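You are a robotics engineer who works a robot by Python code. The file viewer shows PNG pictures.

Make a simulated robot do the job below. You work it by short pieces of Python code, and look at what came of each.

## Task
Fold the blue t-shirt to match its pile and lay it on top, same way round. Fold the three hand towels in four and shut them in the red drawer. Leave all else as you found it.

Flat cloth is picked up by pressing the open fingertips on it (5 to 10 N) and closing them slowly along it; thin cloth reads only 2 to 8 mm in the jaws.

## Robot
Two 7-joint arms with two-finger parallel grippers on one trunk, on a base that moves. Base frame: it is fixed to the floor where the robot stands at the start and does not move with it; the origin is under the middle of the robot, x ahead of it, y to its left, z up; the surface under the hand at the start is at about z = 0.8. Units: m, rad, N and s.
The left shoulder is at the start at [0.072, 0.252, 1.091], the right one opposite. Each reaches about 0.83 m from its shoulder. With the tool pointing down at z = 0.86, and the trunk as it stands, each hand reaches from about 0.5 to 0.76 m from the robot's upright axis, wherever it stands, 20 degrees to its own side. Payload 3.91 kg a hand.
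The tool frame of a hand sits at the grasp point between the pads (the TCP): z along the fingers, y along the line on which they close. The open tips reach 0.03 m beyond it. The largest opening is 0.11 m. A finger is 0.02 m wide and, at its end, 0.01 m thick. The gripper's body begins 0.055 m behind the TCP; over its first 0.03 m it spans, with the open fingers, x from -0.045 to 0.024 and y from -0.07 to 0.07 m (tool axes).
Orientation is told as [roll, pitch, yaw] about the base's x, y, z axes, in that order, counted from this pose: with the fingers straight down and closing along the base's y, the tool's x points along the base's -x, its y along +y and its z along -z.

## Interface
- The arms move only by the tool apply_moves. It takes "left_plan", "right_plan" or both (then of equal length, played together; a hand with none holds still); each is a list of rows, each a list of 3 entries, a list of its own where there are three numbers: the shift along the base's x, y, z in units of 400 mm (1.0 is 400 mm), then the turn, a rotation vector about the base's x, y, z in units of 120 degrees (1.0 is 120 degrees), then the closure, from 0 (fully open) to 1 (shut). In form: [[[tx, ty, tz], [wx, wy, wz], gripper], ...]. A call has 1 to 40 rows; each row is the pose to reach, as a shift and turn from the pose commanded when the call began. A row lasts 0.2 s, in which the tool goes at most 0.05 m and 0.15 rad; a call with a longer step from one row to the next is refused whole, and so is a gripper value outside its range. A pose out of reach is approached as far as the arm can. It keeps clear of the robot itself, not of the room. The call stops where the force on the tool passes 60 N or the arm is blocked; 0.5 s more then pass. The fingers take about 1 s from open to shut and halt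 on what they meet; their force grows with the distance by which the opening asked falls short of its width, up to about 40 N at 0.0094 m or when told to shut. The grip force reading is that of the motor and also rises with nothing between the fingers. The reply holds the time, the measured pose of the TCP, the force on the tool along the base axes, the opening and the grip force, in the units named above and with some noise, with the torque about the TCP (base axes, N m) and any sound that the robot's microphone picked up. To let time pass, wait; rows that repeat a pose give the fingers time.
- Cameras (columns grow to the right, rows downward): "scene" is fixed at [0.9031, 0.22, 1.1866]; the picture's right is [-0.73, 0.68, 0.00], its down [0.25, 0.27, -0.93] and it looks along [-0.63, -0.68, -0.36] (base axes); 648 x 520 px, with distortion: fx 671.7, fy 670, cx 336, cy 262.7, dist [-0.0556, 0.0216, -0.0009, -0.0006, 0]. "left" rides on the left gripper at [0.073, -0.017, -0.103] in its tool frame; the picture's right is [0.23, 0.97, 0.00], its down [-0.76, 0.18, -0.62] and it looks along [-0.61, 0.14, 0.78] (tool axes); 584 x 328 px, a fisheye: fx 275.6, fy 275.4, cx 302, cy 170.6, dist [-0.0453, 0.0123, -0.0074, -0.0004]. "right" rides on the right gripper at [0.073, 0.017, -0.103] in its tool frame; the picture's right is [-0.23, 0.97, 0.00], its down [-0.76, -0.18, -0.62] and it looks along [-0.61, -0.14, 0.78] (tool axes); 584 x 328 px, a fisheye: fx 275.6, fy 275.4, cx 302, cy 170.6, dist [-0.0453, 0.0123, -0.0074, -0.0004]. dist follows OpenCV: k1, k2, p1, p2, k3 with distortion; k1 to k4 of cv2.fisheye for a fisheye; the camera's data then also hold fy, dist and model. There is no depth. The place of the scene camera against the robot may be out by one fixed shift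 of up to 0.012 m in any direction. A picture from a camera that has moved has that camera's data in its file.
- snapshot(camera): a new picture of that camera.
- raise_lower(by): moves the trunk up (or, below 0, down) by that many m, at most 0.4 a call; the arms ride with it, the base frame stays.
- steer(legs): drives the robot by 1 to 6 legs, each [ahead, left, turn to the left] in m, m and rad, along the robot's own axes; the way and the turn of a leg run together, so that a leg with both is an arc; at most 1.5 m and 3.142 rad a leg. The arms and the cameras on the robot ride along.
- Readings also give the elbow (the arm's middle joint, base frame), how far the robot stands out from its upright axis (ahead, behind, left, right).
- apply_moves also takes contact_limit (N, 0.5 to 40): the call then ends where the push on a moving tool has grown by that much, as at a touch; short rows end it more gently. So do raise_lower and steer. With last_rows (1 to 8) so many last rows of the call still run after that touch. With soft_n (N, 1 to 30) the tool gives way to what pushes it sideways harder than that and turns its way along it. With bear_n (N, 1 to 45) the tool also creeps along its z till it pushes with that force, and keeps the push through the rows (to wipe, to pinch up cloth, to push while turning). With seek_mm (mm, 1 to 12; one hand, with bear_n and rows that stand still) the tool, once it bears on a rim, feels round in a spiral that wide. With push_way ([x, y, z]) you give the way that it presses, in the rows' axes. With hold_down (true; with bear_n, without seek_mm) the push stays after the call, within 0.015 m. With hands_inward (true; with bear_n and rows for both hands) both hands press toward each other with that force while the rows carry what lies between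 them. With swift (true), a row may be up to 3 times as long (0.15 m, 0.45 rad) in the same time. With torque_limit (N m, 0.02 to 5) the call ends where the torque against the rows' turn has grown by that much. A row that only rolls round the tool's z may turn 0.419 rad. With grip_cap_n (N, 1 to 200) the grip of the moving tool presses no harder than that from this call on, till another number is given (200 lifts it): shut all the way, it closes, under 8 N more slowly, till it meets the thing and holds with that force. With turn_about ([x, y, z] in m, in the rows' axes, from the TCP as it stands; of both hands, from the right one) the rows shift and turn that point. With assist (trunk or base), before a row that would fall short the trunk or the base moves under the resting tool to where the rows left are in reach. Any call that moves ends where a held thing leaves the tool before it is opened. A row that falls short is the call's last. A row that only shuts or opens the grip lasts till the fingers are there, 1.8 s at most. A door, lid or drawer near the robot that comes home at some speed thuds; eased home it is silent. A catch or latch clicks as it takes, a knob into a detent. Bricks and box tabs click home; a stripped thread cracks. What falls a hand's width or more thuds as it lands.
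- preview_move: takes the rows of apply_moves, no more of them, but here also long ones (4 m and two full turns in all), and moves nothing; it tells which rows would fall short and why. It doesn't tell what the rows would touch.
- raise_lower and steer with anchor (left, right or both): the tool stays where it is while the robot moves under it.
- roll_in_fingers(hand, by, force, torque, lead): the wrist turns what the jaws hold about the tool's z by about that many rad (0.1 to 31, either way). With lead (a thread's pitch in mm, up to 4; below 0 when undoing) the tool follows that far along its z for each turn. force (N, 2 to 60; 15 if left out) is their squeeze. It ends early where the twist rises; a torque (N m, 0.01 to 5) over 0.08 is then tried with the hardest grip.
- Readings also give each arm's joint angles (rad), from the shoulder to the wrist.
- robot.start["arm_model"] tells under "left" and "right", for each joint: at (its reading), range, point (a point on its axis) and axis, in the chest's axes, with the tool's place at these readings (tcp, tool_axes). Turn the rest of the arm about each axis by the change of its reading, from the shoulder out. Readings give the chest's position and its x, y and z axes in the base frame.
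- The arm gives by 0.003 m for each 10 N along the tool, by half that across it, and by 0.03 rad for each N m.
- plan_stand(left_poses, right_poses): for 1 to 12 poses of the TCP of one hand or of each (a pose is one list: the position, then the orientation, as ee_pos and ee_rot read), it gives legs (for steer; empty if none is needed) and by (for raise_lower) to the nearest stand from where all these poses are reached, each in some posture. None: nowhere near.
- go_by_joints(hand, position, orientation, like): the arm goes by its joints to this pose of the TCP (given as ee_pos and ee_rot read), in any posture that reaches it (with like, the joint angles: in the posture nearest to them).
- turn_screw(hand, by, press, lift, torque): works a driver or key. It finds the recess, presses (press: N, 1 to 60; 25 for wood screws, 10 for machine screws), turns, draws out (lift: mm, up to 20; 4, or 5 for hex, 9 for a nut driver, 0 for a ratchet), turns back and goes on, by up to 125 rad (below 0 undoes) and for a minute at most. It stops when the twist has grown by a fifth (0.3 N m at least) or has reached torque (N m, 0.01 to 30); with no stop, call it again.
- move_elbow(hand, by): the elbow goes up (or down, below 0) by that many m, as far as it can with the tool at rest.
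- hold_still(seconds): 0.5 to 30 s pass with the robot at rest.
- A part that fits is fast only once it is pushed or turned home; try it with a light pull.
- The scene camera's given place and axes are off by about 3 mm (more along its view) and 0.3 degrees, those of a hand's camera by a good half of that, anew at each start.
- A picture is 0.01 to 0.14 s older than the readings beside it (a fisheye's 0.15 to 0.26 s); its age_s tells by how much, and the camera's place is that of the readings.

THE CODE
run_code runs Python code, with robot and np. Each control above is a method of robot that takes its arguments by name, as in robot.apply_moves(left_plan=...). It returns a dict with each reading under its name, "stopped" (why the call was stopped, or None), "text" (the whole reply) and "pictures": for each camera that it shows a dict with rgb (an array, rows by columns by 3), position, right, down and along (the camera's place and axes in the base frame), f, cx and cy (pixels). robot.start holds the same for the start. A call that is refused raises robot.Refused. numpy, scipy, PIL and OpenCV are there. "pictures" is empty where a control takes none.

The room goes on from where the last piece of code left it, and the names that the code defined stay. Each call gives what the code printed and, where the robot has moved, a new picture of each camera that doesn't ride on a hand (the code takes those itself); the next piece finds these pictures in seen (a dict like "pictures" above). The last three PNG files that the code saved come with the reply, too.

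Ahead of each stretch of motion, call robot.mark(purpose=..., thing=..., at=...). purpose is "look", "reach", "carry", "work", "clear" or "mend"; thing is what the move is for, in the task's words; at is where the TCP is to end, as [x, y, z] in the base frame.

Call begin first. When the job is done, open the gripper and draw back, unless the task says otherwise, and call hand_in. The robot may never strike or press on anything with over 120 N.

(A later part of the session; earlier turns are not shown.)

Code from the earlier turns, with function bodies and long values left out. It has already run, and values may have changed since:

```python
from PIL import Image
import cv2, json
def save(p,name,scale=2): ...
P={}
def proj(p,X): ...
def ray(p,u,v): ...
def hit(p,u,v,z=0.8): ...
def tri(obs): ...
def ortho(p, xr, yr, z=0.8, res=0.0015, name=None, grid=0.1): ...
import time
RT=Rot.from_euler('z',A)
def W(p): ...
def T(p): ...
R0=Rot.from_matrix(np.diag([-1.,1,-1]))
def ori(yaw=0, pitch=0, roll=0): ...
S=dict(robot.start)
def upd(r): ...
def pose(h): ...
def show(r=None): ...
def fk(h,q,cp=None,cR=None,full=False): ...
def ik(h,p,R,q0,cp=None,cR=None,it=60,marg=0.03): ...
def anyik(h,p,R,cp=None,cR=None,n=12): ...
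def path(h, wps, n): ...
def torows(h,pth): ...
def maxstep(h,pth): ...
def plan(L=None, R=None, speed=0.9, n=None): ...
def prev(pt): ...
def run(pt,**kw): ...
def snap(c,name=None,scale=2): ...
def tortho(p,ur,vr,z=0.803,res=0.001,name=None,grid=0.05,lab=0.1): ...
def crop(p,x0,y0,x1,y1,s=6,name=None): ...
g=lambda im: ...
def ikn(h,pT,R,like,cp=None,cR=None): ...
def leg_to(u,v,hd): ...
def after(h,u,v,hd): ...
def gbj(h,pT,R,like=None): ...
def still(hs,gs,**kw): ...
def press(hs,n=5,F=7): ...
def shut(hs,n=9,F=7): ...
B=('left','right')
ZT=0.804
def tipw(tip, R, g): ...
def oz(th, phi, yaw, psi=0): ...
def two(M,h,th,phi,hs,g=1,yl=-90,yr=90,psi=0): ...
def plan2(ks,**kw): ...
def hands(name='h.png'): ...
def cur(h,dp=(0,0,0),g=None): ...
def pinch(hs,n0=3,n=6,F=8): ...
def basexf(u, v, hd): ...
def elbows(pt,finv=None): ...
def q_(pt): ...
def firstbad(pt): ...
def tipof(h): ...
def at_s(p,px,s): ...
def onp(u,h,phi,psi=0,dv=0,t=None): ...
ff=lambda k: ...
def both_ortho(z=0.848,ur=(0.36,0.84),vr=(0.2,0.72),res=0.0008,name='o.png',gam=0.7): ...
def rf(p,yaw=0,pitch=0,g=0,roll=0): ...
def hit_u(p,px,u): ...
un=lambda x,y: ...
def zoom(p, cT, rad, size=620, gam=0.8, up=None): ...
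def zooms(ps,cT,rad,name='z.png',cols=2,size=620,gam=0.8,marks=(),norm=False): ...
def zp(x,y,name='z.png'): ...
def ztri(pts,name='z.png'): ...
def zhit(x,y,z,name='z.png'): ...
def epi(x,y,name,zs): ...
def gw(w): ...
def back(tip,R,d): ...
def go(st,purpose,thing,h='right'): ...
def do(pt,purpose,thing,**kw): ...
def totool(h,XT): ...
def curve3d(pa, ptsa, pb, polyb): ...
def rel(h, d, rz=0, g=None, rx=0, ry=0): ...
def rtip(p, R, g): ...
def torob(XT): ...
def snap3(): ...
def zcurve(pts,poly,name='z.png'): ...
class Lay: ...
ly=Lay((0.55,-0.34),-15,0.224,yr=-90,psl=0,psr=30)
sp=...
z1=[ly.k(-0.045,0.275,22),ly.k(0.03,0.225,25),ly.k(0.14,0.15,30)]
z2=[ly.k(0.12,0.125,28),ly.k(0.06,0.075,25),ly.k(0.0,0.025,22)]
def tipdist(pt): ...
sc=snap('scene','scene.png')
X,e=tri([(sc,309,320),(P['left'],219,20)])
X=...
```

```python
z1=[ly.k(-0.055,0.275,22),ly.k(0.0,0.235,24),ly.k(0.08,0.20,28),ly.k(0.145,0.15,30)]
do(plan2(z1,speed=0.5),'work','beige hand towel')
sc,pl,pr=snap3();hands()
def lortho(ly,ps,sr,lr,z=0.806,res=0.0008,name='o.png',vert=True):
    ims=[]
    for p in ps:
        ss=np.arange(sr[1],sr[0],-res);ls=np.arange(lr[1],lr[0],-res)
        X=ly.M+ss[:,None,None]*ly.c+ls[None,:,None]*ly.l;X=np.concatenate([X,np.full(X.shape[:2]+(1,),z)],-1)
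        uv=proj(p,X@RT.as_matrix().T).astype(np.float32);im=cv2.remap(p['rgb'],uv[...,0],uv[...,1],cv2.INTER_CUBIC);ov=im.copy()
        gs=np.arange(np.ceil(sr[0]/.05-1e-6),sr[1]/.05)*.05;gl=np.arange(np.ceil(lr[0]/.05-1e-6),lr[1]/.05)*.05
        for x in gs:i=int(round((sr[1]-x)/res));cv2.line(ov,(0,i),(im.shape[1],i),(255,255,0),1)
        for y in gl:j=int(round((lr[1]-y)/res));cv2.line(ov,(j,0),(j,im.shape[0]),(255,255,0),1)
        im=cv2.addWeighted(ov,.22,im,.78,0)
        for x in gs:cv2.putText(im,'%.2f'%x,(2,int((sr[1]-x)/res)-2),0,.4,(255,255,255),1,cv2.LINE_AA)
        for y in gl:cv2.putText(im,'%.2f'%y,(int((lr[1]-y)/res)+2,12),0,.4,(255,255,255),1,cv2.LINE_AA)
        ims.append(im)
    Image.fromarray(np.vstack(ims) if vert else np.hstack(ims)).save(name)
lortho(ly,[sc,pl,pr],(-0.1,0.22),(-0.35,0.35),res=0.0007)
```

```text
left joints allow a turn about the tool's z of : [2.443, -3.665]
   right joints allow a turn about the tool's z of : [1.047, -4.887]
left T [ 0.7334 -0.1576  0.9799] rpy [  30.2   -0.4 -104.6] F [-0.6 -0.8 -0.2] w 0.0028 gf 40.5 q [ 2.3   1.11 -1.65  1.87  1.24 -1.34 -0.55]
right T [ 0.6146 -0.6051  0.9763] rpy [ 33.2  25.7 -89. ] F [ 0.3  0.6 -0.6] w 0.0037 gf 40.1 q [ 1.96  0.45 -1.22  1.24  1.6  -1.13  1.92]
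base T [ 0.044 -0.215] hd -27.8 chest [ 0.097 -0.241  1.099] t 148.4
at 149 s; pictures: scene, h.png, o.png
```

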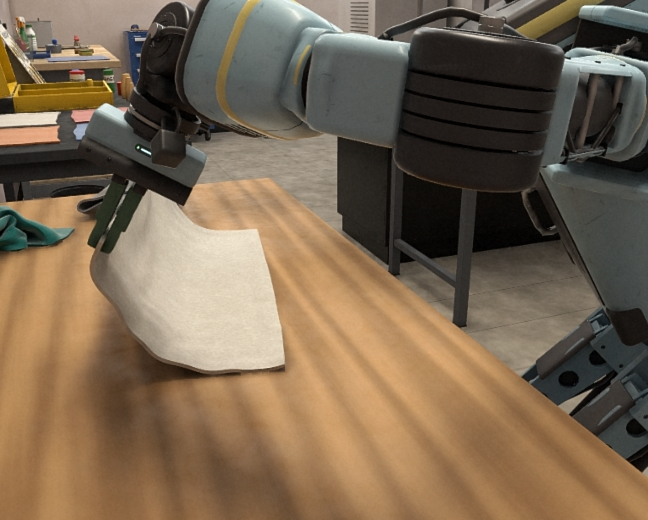

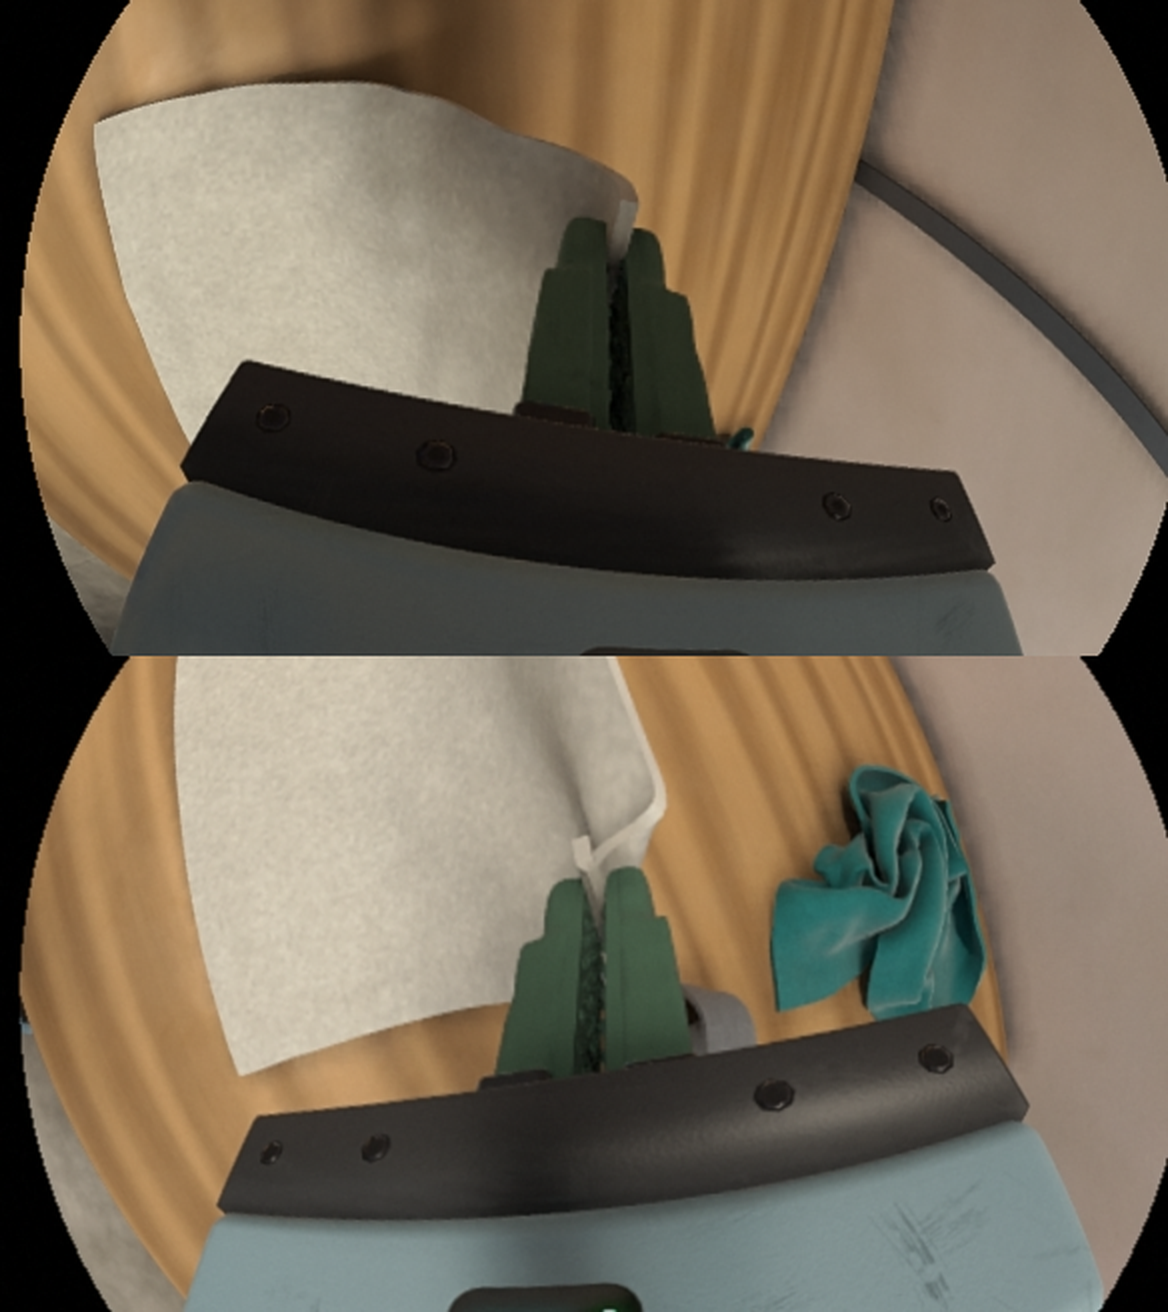

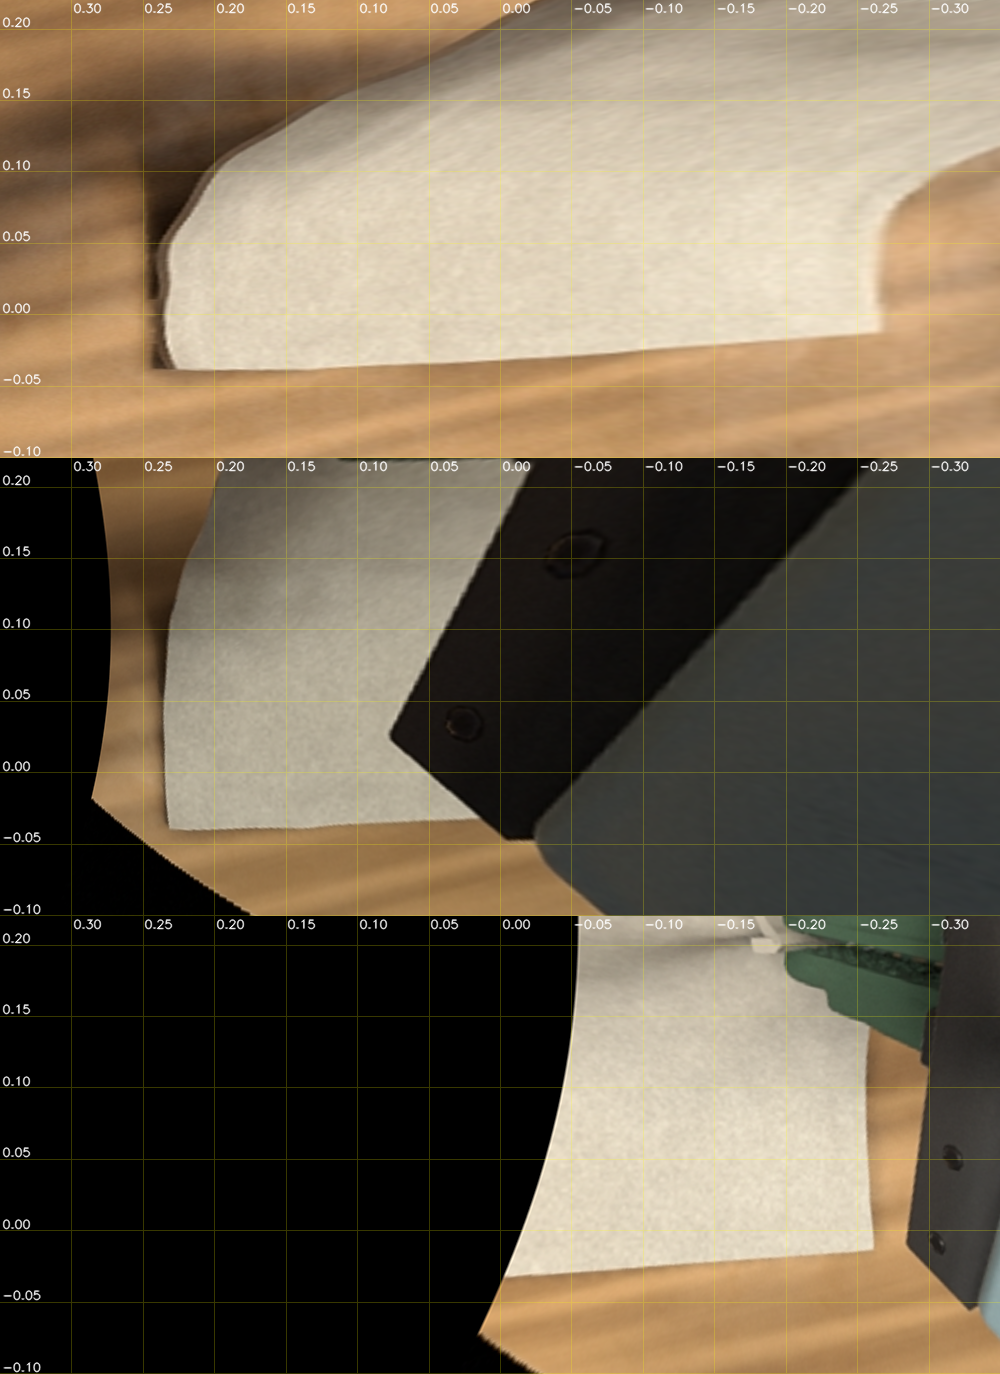

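```python
BODY=np.array([[x,y,z] for x in(-0.045,0.024) for y in(-0.072,0.072) for z in(-0.055,-0.085)]+[[x,y,-0.12] for x in(-0.05,0.03) for y in(-0.075,0.075)]+[[x,y,z] for x in(0.055,0.10) for y in(-0.04,0.04) for z in(-0.085,-0.125)])
def lowest(w): return round(float((W(w[0])+(w[1]*R0).apply(BODY))[:,2].min()),3)
z2=[ly.k((0.115,0.125),0.125,30),ly.k((0.05,0.065),0.08,(32,28),t=(-0.001,-0.001)),ly.k((-0.018,-0.002),(0.02,0.024),(35,25),t=(-0.003,-0.002))]
print([lowest(w) for w in z2[-1]])
do(plan2(z2,speed=0.4),'work','beige hand towel')
sc,pl,pr=snap3();hands();lortho(ly,[sc,pl,pr],(-0.1,0.22),(-0.35,0.35),res=0.0007,z=0.81)
```

```text
[0.852, 0.844]
   left joints allow a turn about the tool's z of : [2.967, -3.142]
   right joints allow a turn about the tool's z of : [0.698, -5.236]
left T [ 0.5728 -0.1167  0.8488] rpy [  35.     0.4 -105.2] F [-0.2 -0.9 -0.1] w 0.0028 gf 40.4 q [ 1.97  1.36 -1.79  2.5   0.64 -1.32 -0.05]
right T [ 0.4756 -0.5694  0.8513] rpy [ 28.7  27.  -91.3] F [ 0.8  0.6 -0.3] w 0.0037 gf 40.0 q [ 1.69  0.79 -1.3   1.85  1.39 -0.95  2.22]
base T [ 0.044 -0.216] hd -27.8 chest [ 0.097 -0.241  1.1  ] t 151.5
at 152 s; pictures: scene, h.png, o.png
```

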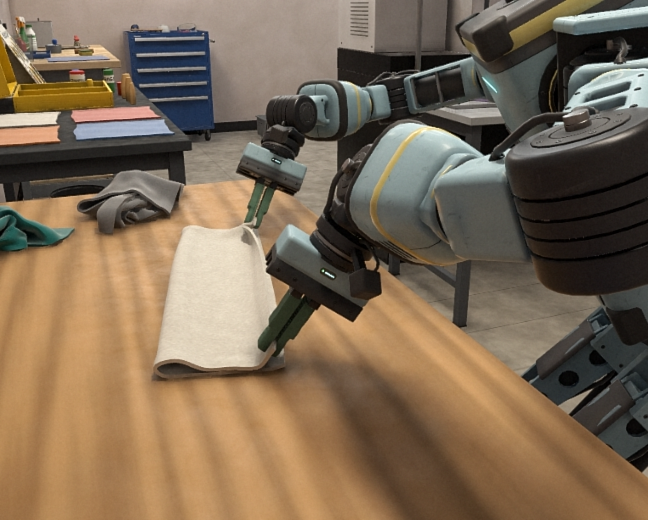

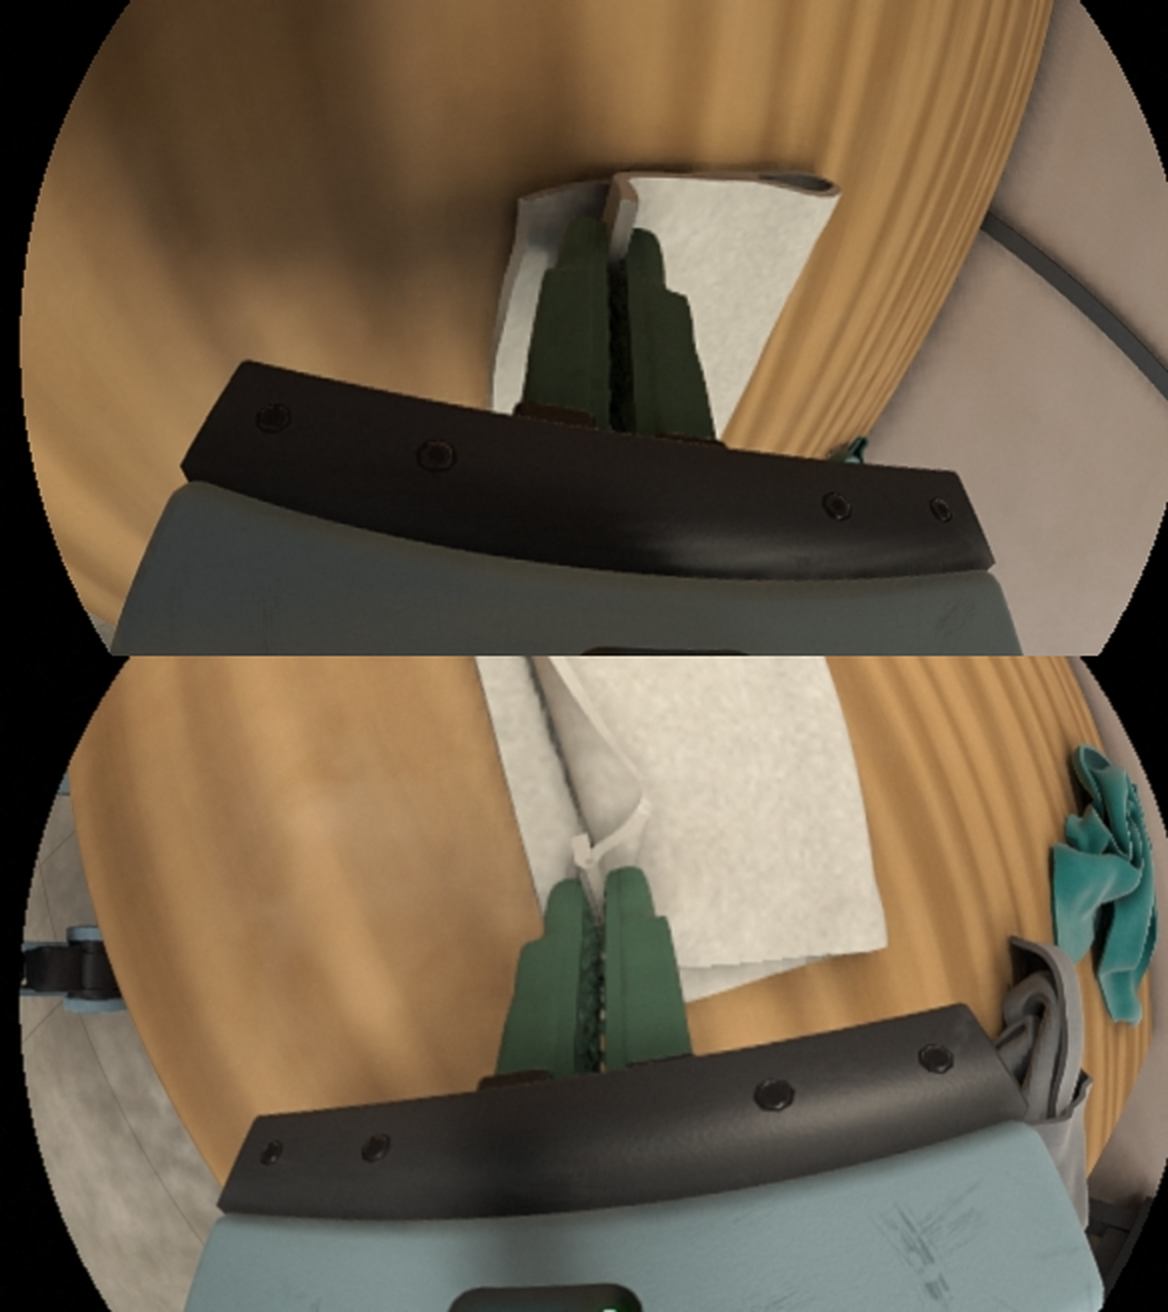

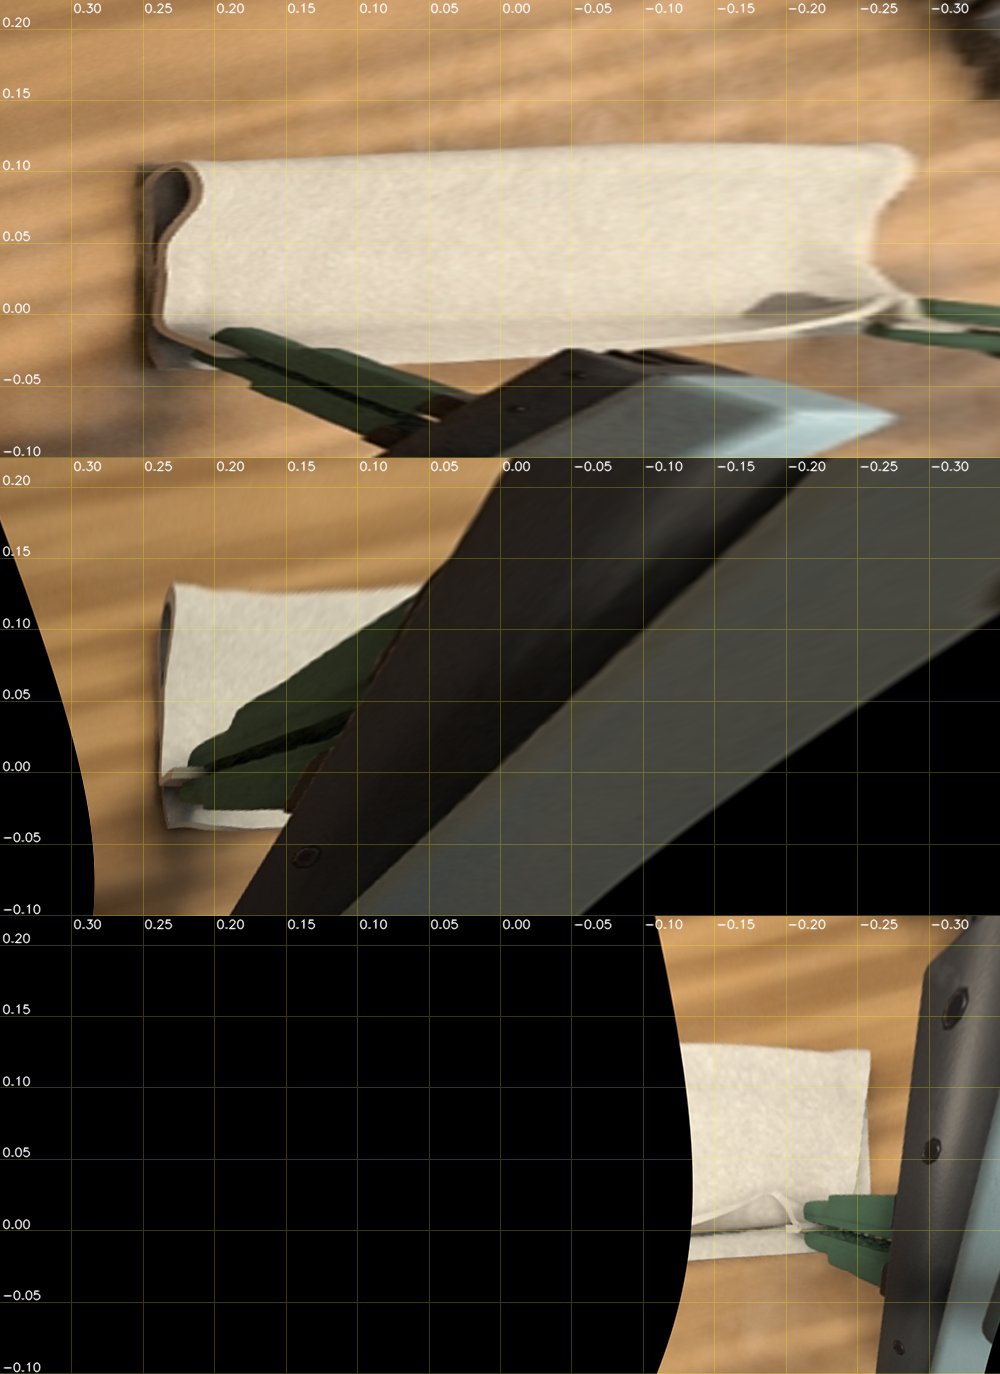

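```python
st=(0.07,-0.55,-15);f,finv=basexf(*st)
def lp(ly,s_,l_,z): return np.r_[ly.M+s_*ly.c+l_*ly.l,z]
Lw=[rel('left',[0,-0.008,-0.045],0,gw(0.035)),f((lp(ly,0.02,0.215,0.97),ori(-15),gw(0.05)))]
Rw=[rel('right',[0,-0.008,-0.045],0,gw(0.035)),f(([0.50,-0.90,1.0],ori(-15),gw(0.05)))]
pt=plan(L=Lw,R=Rw);print(firstbad(pt),Lw[-1][0],Rw[-1][0])
robot.mark(purpose='clear',thing='beige hand towel',at=list(S['right_ee_pos']))
still(B,{h:[gw(0.028)] for h in B})
if do(plan(L=Lw,R=Rw,speed=0.8),'clear','beige hand towel'):
    go(st,'reach','beige hand towel','left')
    sc,pl,pr=snap3();hands();lortho(ly,[sc,pl,pr],(-0.1,0.2),(-0.35,0.35),res=0.0007,z=0.81)
```

```text
['left rows 1-7/12 joint 4 at its end (1 is at the sh tcp [ 0.54 -0.11  0.88] wrist [ 0.44 -0.08  1.04] short 0.041'] [0.67698116 0.06374193 0.97      ] [ 0.38617414 -0.65211429  1.        ]
   left_mean force : [-0.26, -0.24, -0.1]
   right_mean force : [0.55, -0.13, -0.19]
   left joints allow a turn about the tool's z of : [2.967, -3.142]
   right joints allow a turn about the tool's z of : [0.698, -5.236]
left T [ 0.5733 -0.1168  0.8488] rpy [  35.     0.4 -105.2] F [-0.1  0.1 -0.1] w 0.0278 gf 0.1 q [ 1.97  1.36 -1.79  2.5   0.65 -1.32 -0.05]
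right T [ 0.4757 -0.5695  0.851 ] rpy [ 28.6  27.  -91.4] F [ 0.4 -0.  -0.1] w 0.0276 gf 0.2 q [ 1.69  0.79 -1.3   1.85  1.39 -0.95  2.22]
base T [ 0.044 -0.216] hd -27.8 chest [ 0.097 -0.241  1.1  ] t 152.1
NOT RUN ['left rows 1-9/14 joint 4 at its end (1 is at the sh tcp [ 0.54 -0.11  0.88] wrist [ 0.44 -0.08  1.03] short 0.037']
at 152 s; pictures: scene
```

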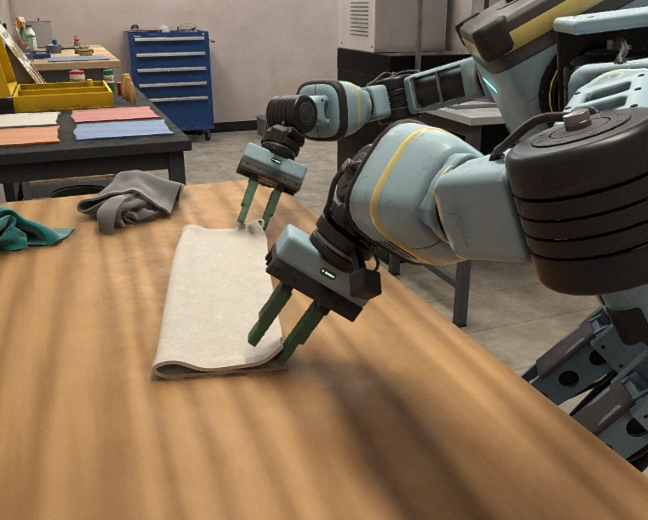

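```python
Lw=[ly.k(-0.045,0.055,16,gw(0.032))[0],f((lp(ly,0.02,0.215,0.97),ori(-15),gw(0.05)))]
Rw=[rel('right',[0,-0.008,-0.045],0,gw(0.035)),f(([0.50,-0.90,1.0],ori(-15),gw(0.05)))]
if do(plan(L=Lw,R=Rw,speed=0.8),'clear','beige hand towel'):
    go(st,'reach','beige hand towel','left')
    sc,pl,pr=snap3();hands();lortho(ly,[sc,pl,pr],(-0.1,0.2),(-0.35,0.35),res=0.0007,z=0.81)
```

```text
left joints allow a turn about the tool's z of : [3.142, -2.618]
   right joints allow a turn about the tool's z of : [1.92, -4.014]
left T [0.6773 0.0637 0.9698] rpy [  0.2  -0.2 -27.9] F [-0.1  0.1  0. ] w 0.0488 gf 0.1 q [ 2.28  1.49 -1.55  1.73  1.61 -1.76  0.24]
right T [ 0.3862 -0.6522  1.0005] rpy [ -0.1   0.1 -27.7] F [ 0.2 -0.2 -0.3] w 0.0506 gf 0.0 q [ 2.18  0.8  -1.36  1.81  1.69 -1.81  1.03]
base T [ 0.044 -0.216] hd -27.8 chest [ 0.097 -0.241  1.1  ] t 155.9
left T [ 0.6271 -0.1451  0.9701] rpy [  0.3  -0.3 -15. ] F [-0.2  0.   0. ] w 0.0488 gf 0.0 q [ 2.28  1.49 -1.55  1.73  1.61 -1.76  0.24]
right T [ 0.5023 -0.9075  1.0004] rpy [ -0.1   0.  -14.9] F [ 0.1 -0.3 -0.6] w 0.0506 gf 0.0 q [ 2.18  0.8  -1.36  1.81  1.69 -1.81  1.03]
base T [ 0.075 -0.555] hd -14.8 chest [ 0.129 -0.571  1.1  ] t 159.5
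at 160 s; pictures: scene, h.png, o.png
```

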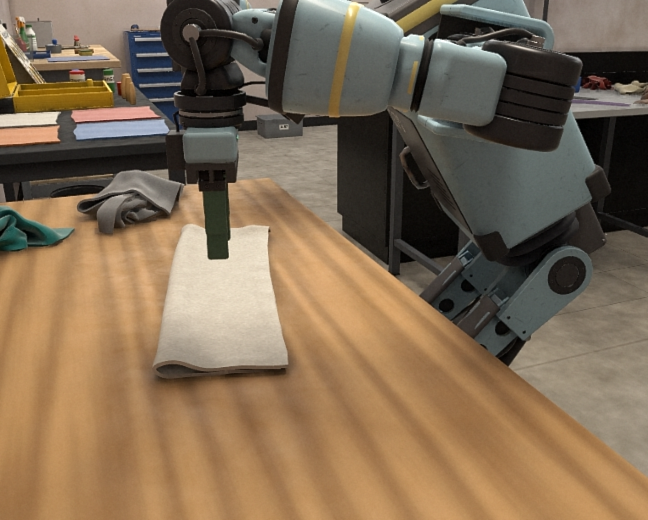

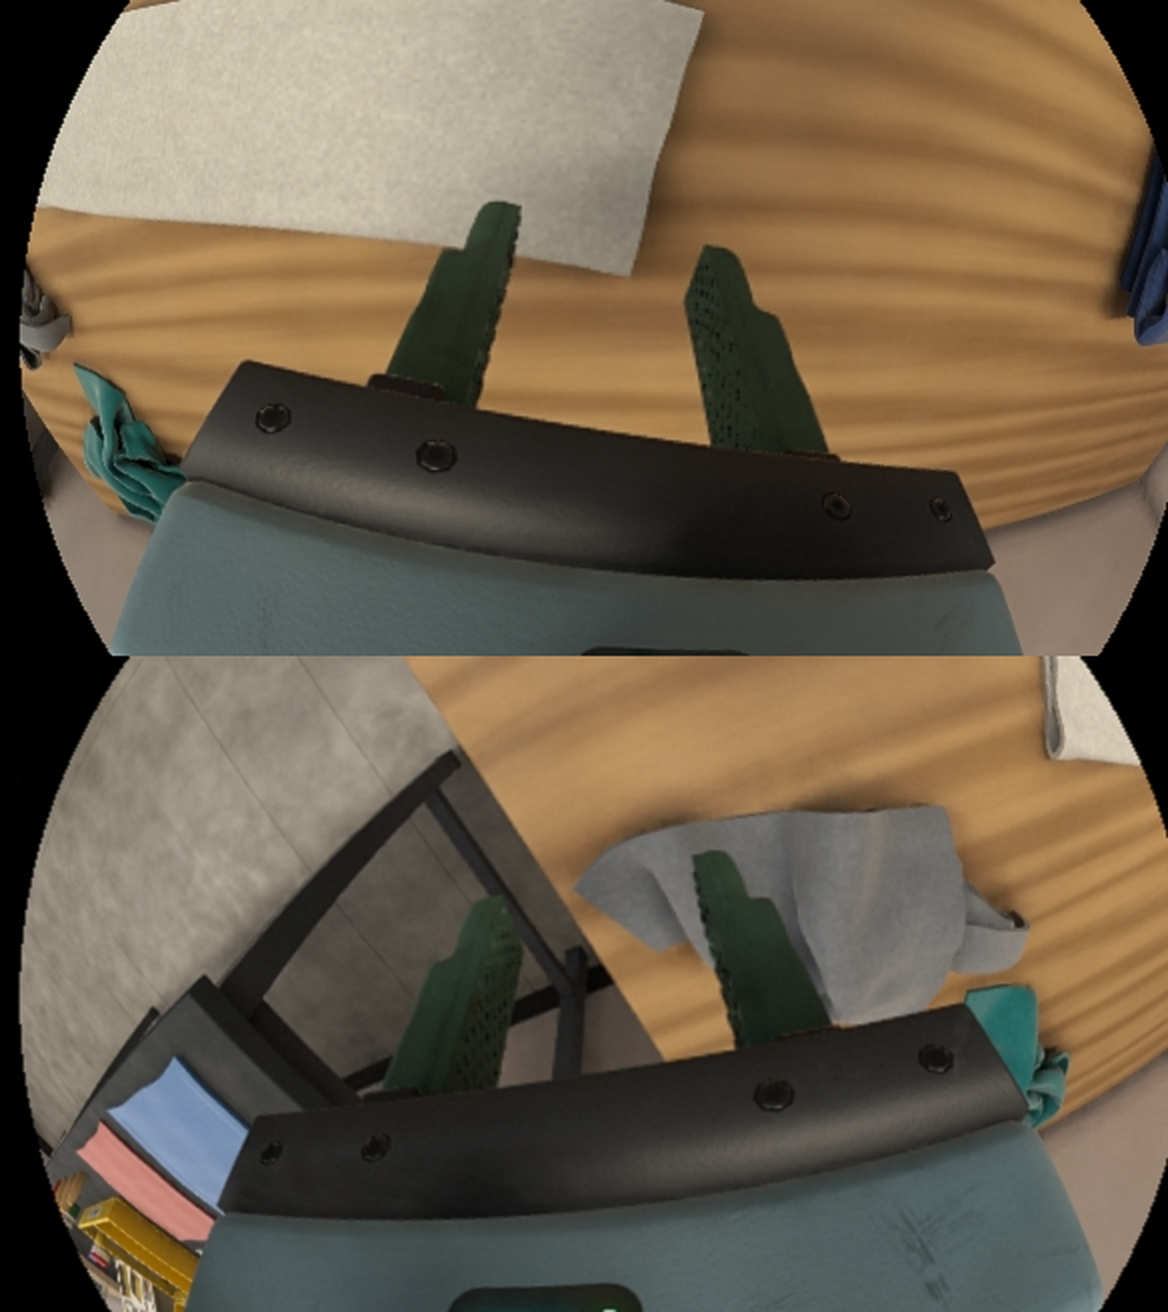

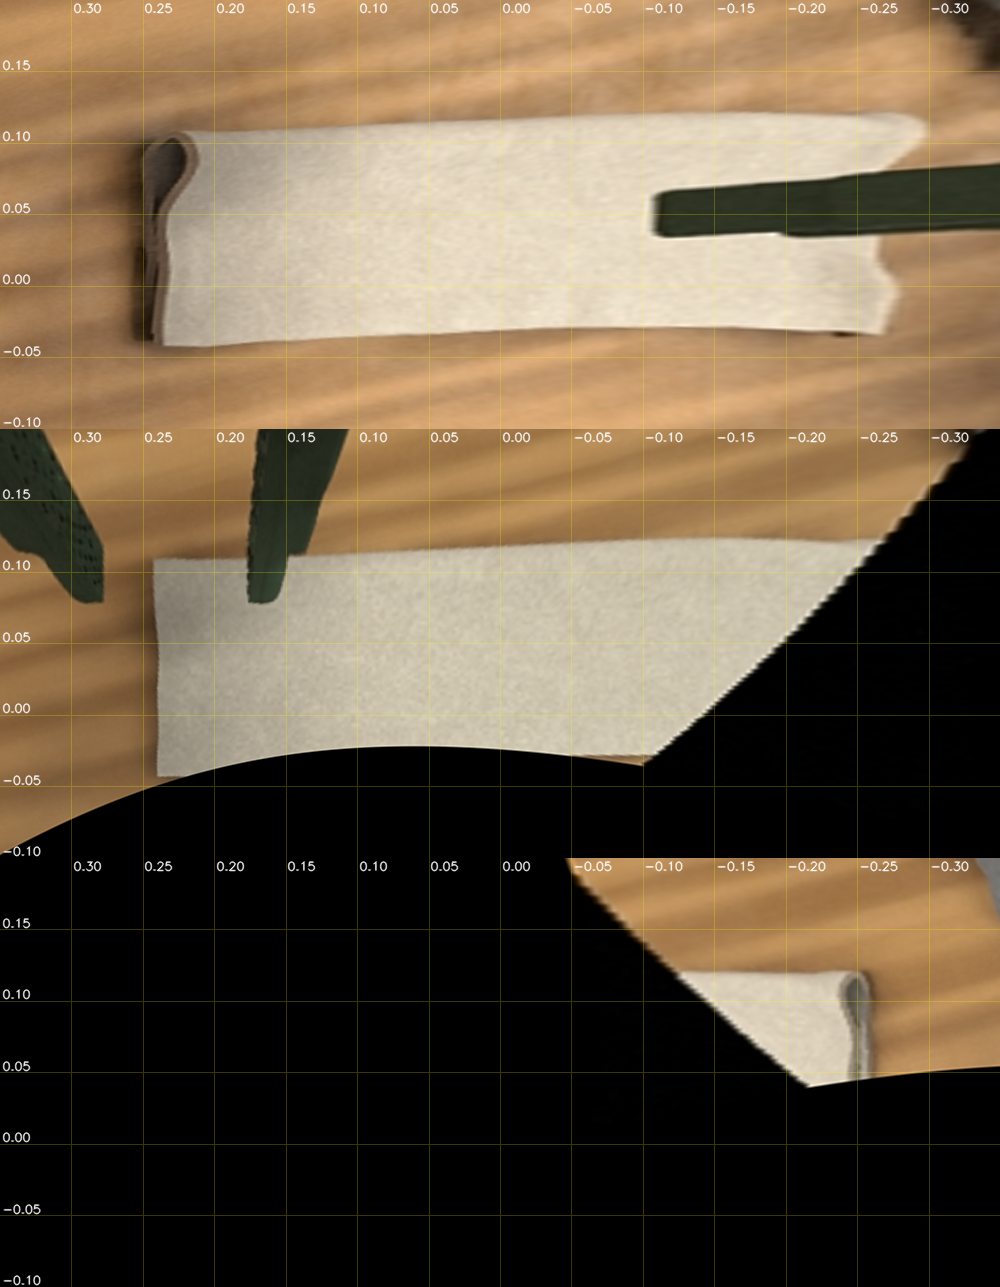

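```python
do(plan(L=[(lp(ly,0.036,0.225,0.847),ori(-15),gw(0.044))],speed=0.8),'reach','beige hand towel')
pinch(('left',),n0=5,n=5,F=7)
snap('left','left.png')
def one(ly,s_,l_,h,psi,yaw=0,g=1,phi=0): return tipw(lp(ly,s_,l_,ZT+h),oz(ly.th,phi,yaw,psi),g)
fw=[one(ly,0.036,0.20,0.06,0),one(ly,0.038,0.11,0.145,5),one(ly,0.041,-0.01,0.175,15),one(ly,0.044,-0.125,0.135,26),one(ly,0.046,-0.195,0.07,33),one(ly,0.046,-0.218,0.034,36)]
print(firstbad(plan(L=fw)),lowest(fw[-1]))
```

```text
left joints allow a turn about the tool's z of : [3.142, -2.793]
left T [ 0.643  -0.1317  0.8467] rpy [  0.    0.1 -15.1] F [-0.1  0.1  0. ] w 0.0428 gf 0.0 q [ 2.03  1.47 -1.65  1.64  1.55 -1.42  0.17]
right T [ 0.5023 -0.9076  1.0005] rpy [ -0.1   0.  -14.9] F [ 0.1 -0.5 -0.5] w 0.0506 gf 0.1 q [ 2.18  0.8  -1.36  1.81  1.69 -1.81  1.03]
base T [ 0.075 -0.555] hd -14.8 chest [ 0.129 -0.571  1.1  ] t 160.9
   left_mean force : [-0.74, -1.22, 6.14]
   right_mean force : [0.02, -0.36, -0.58]
   left joints allow a turn about the tool's z of : [3.142, -2.793]
left T [ 0.6433 -0.1334  0.8378] rpy [ -0.2  -0.3 -15.3] F [ 0.1 -1.4  6.9] w 0.0083 gf 4.9 q [ 2.01  1.46 -1.65  1.64  1.55 -1.39  0.17]
right T [ 0.5021 -0.9079  1.0004] rpy [  0.    0.  -14.9] F [ 0.2 -0.2 -0.7] w 0.0506 gf 0.1 q [ 2.18  0.8  -1.36  1.81  1.69 -1.81  1.03]
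base T [ 0.075 -0.555] hd -14.8 chest [ 0.129 -0.572  1.1  ] t 168.9
ok 0.864
at 169 s; pictures: scene, left.png
```

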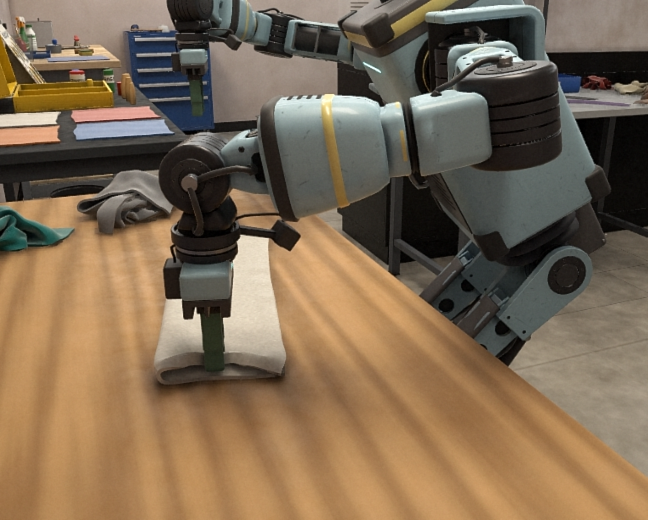

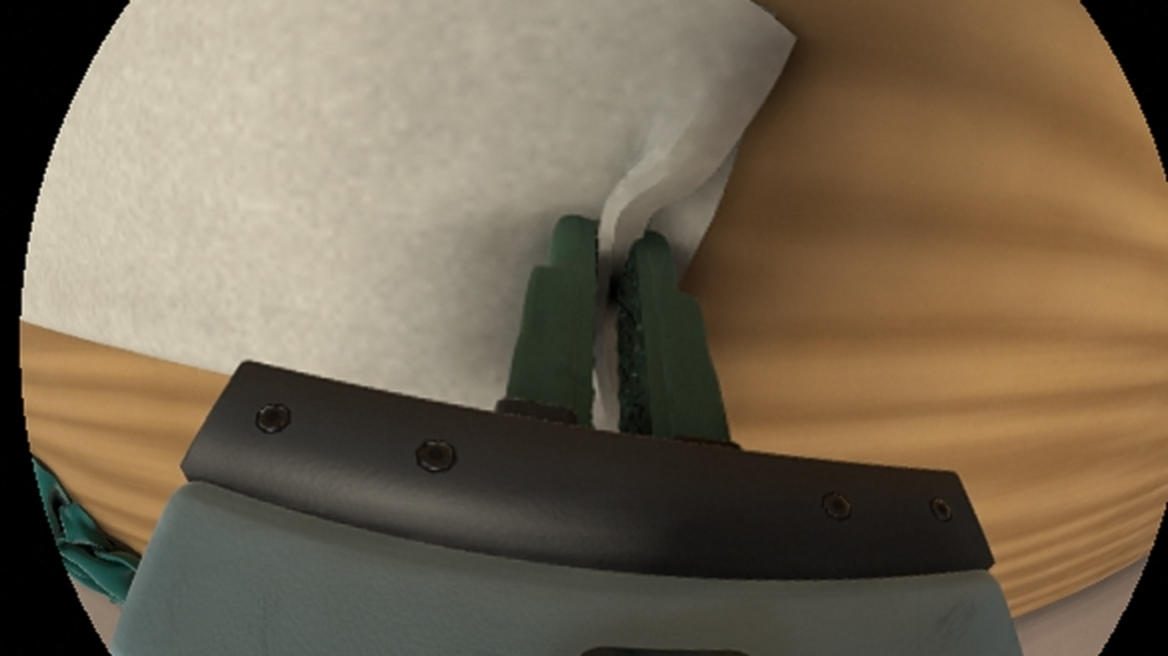

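```python
time.sleep(1.0);sc,pl,pr=snap3()
zooms([sc,pl],tipof('left'),0.08,'z.png',norm=True)
lortho(ly,[sc,pl,pr],(-0.1,0.2),(-0.35,0.35),res=0.0007,z=0.81)
```

```text
at 169 s; pictures: z.png, o.png
```

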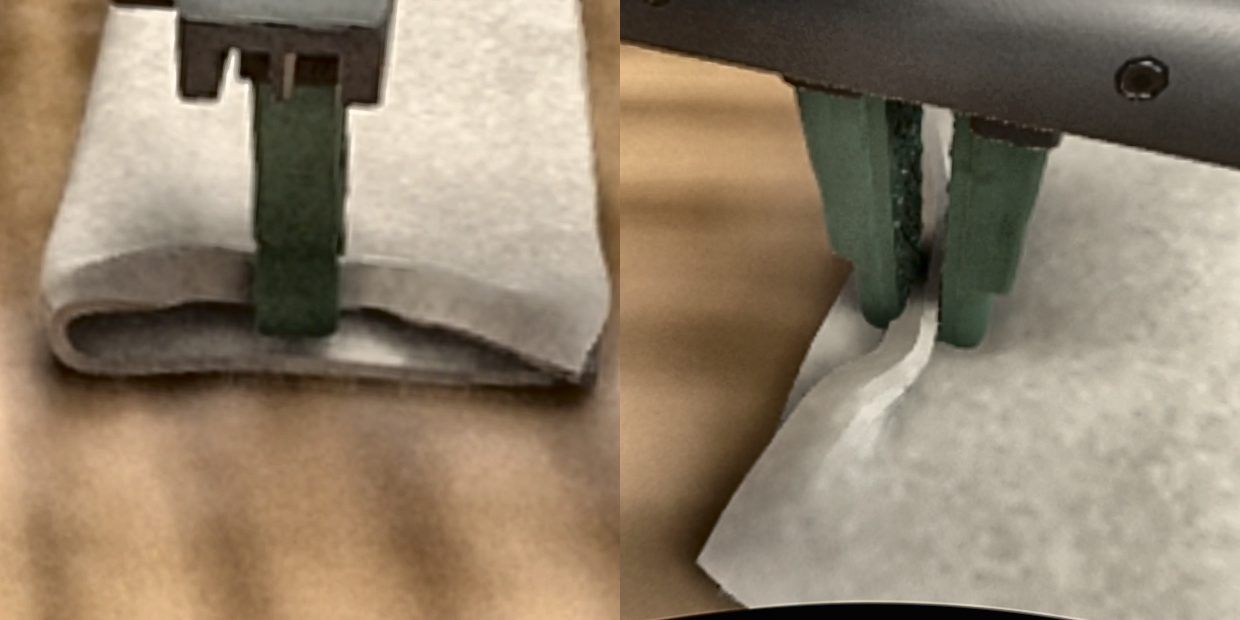

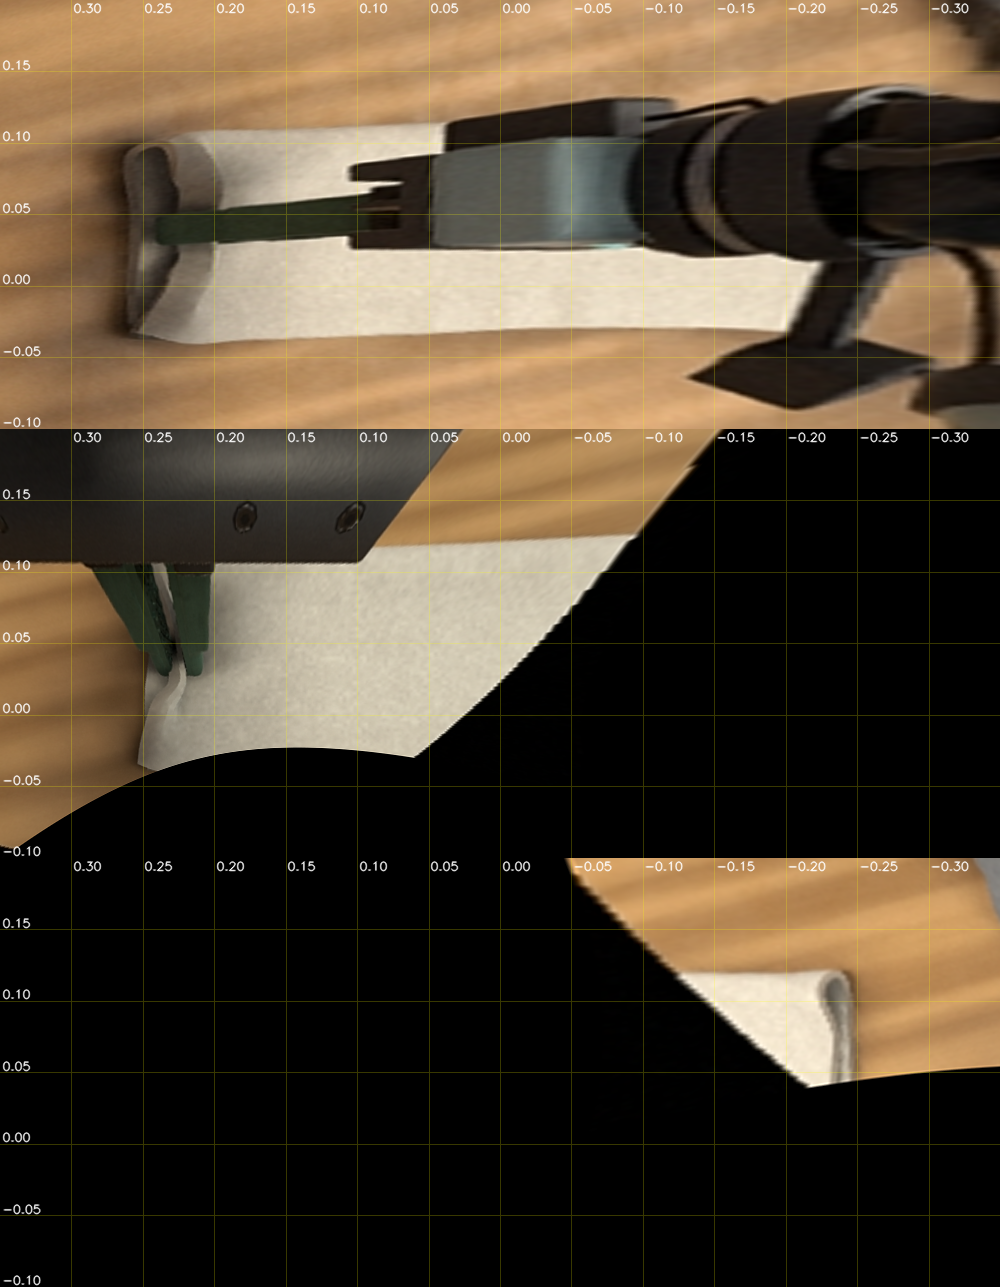

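```python
robot.mark(purpose='mend',thing='beige hand towel',at=W(lp(ly,0.036,0.235,0.842)).tolist())
run(plan(L=[one(ly,0.036,0.226,0.012,-2,g=gw(0.046)),one(ly,0.036,0.236,0.018,-10,g=gw(0.046)),one(ly,0.036,0.236,0.010,-10,g=gw(0.046))],n=[3,2,1]))
sc,pl,pr=snap3();zooms([sc,pl],tipof('left'),0.08,'z.png',norm=True);lortho(ly,[pl],(-0.08,0.15),(0.1,0.35),res=0.0004,z=0.808)
```

```text
left joints allow a turn about the tool's z of : [2.967, -2.967]
left T [ 0.6474 -0.1149  0.8403] rpy [ -9.8   0.3 -14.9] F [-0.2 -0.1 -0.1] w 0.046 gf 0.1 q [ 1.98  1.46 -1.62  1.48  1.75 -1.4  -0.02]
right T [ 0.5025 -0.9075  1.0005] rpy [ -0.1   0.  -14.9] F [ 0.1 -0.4 -0.7] w 0.0506 gf 0.0 q [ 2.18  0.8  -1.36  1.81  1.69 -1.81  1.03]
base T [ 0.075 -0.555] hd -14.8 chest [ 0.129 -0.571  1.1  ] t 170.5
at 170 s; pictures: scene, z.png, o.png
```

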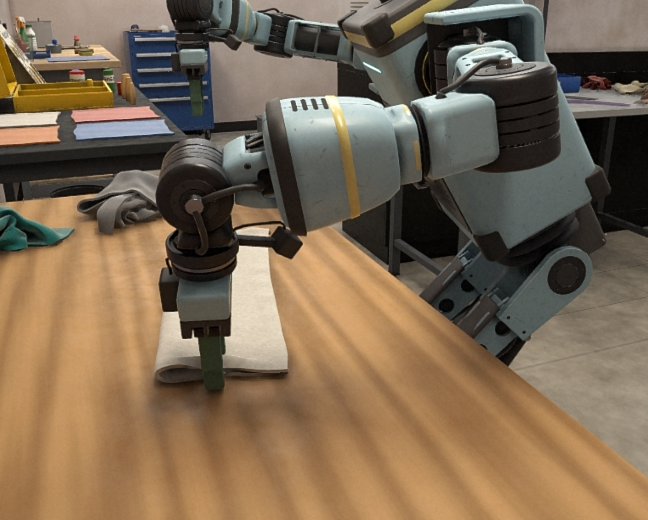

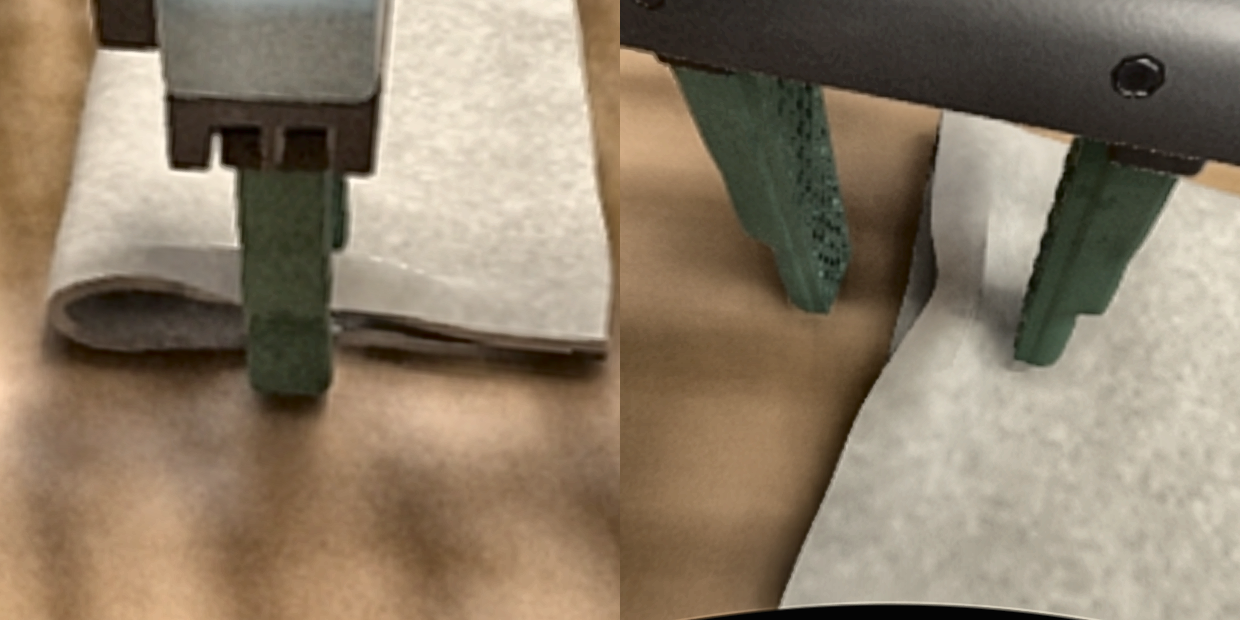

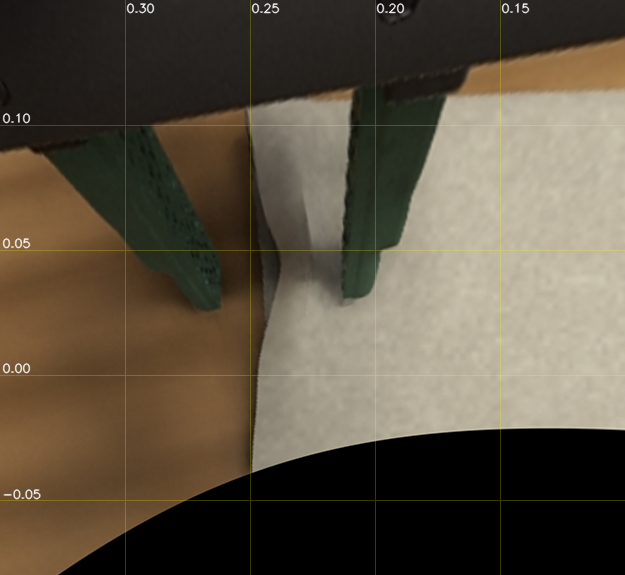

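```python
run(plan(L=[one(ly,0.036,0.229,0.008,-10,g=gw(0.046))],n=[1]))
pinch(('left',),n0=3,n=5,F=7)
time.sleep(0.6);sc,pl,pr=snap3();zooms([sc,pl],tipof('left'),0.08,'z.png',norm=True)
```

```text
left joints allow a turn about the tool's z of : [2.967, -2.967]
left T [ 0.6447 -0.1228  0.841 ] rpy [-10.2  -0.1 -14.9] F [-0.4  0.4 -0.2] w 0.046 gf 0.0 q [ 1.98  1.47 -1.62  1.51  1.75 -1.4   0.  ]
right T [ 0.5025 -0.9075  1.0005] rpy [ -0.1   0.  -14.9] F [ 0.  -0.3 -0.5] w 0.0506 gf 0.0 q [ 2.18  0.8  -1.36  1.81  1.69 -1.81  1.03]
base T [ 0.075 -0.555] hd -14.8 chest [ 0.129 -0.571  1.1  ] t 171.1
   left_mean force : [-0.42, 0.57, 5.83]
   right_mean force : [0.06, -0.2, -0.66]
   left joints allow a turn about the tool's z of : [2.967, -2.967]
left T [ 0.6447 -0.1257  0.8371] rpy [-10.3   0.1 -14.9] F [-0.7 -1.8  8.2] w 0.0087 gf 34.3 q [ 1.97  1.46 -1.62  1.5   1.75 -1.39  0.01]
right T [ 0.5019 -0.908   1.0004] rpy [  0.    0.  -14.9] F [ 0.2 -0.  -0.7] w 0.0506 gf 0.0 q [ 2.18  0.8  -1.36  1.81  1.69 -1.81  1.03]
base T [ 0.075 -0.555] hd -14.8 chest [ 0.129 -0.572  1.1  ] t 173.8
at 174 s; pictures: scene, z.png
```

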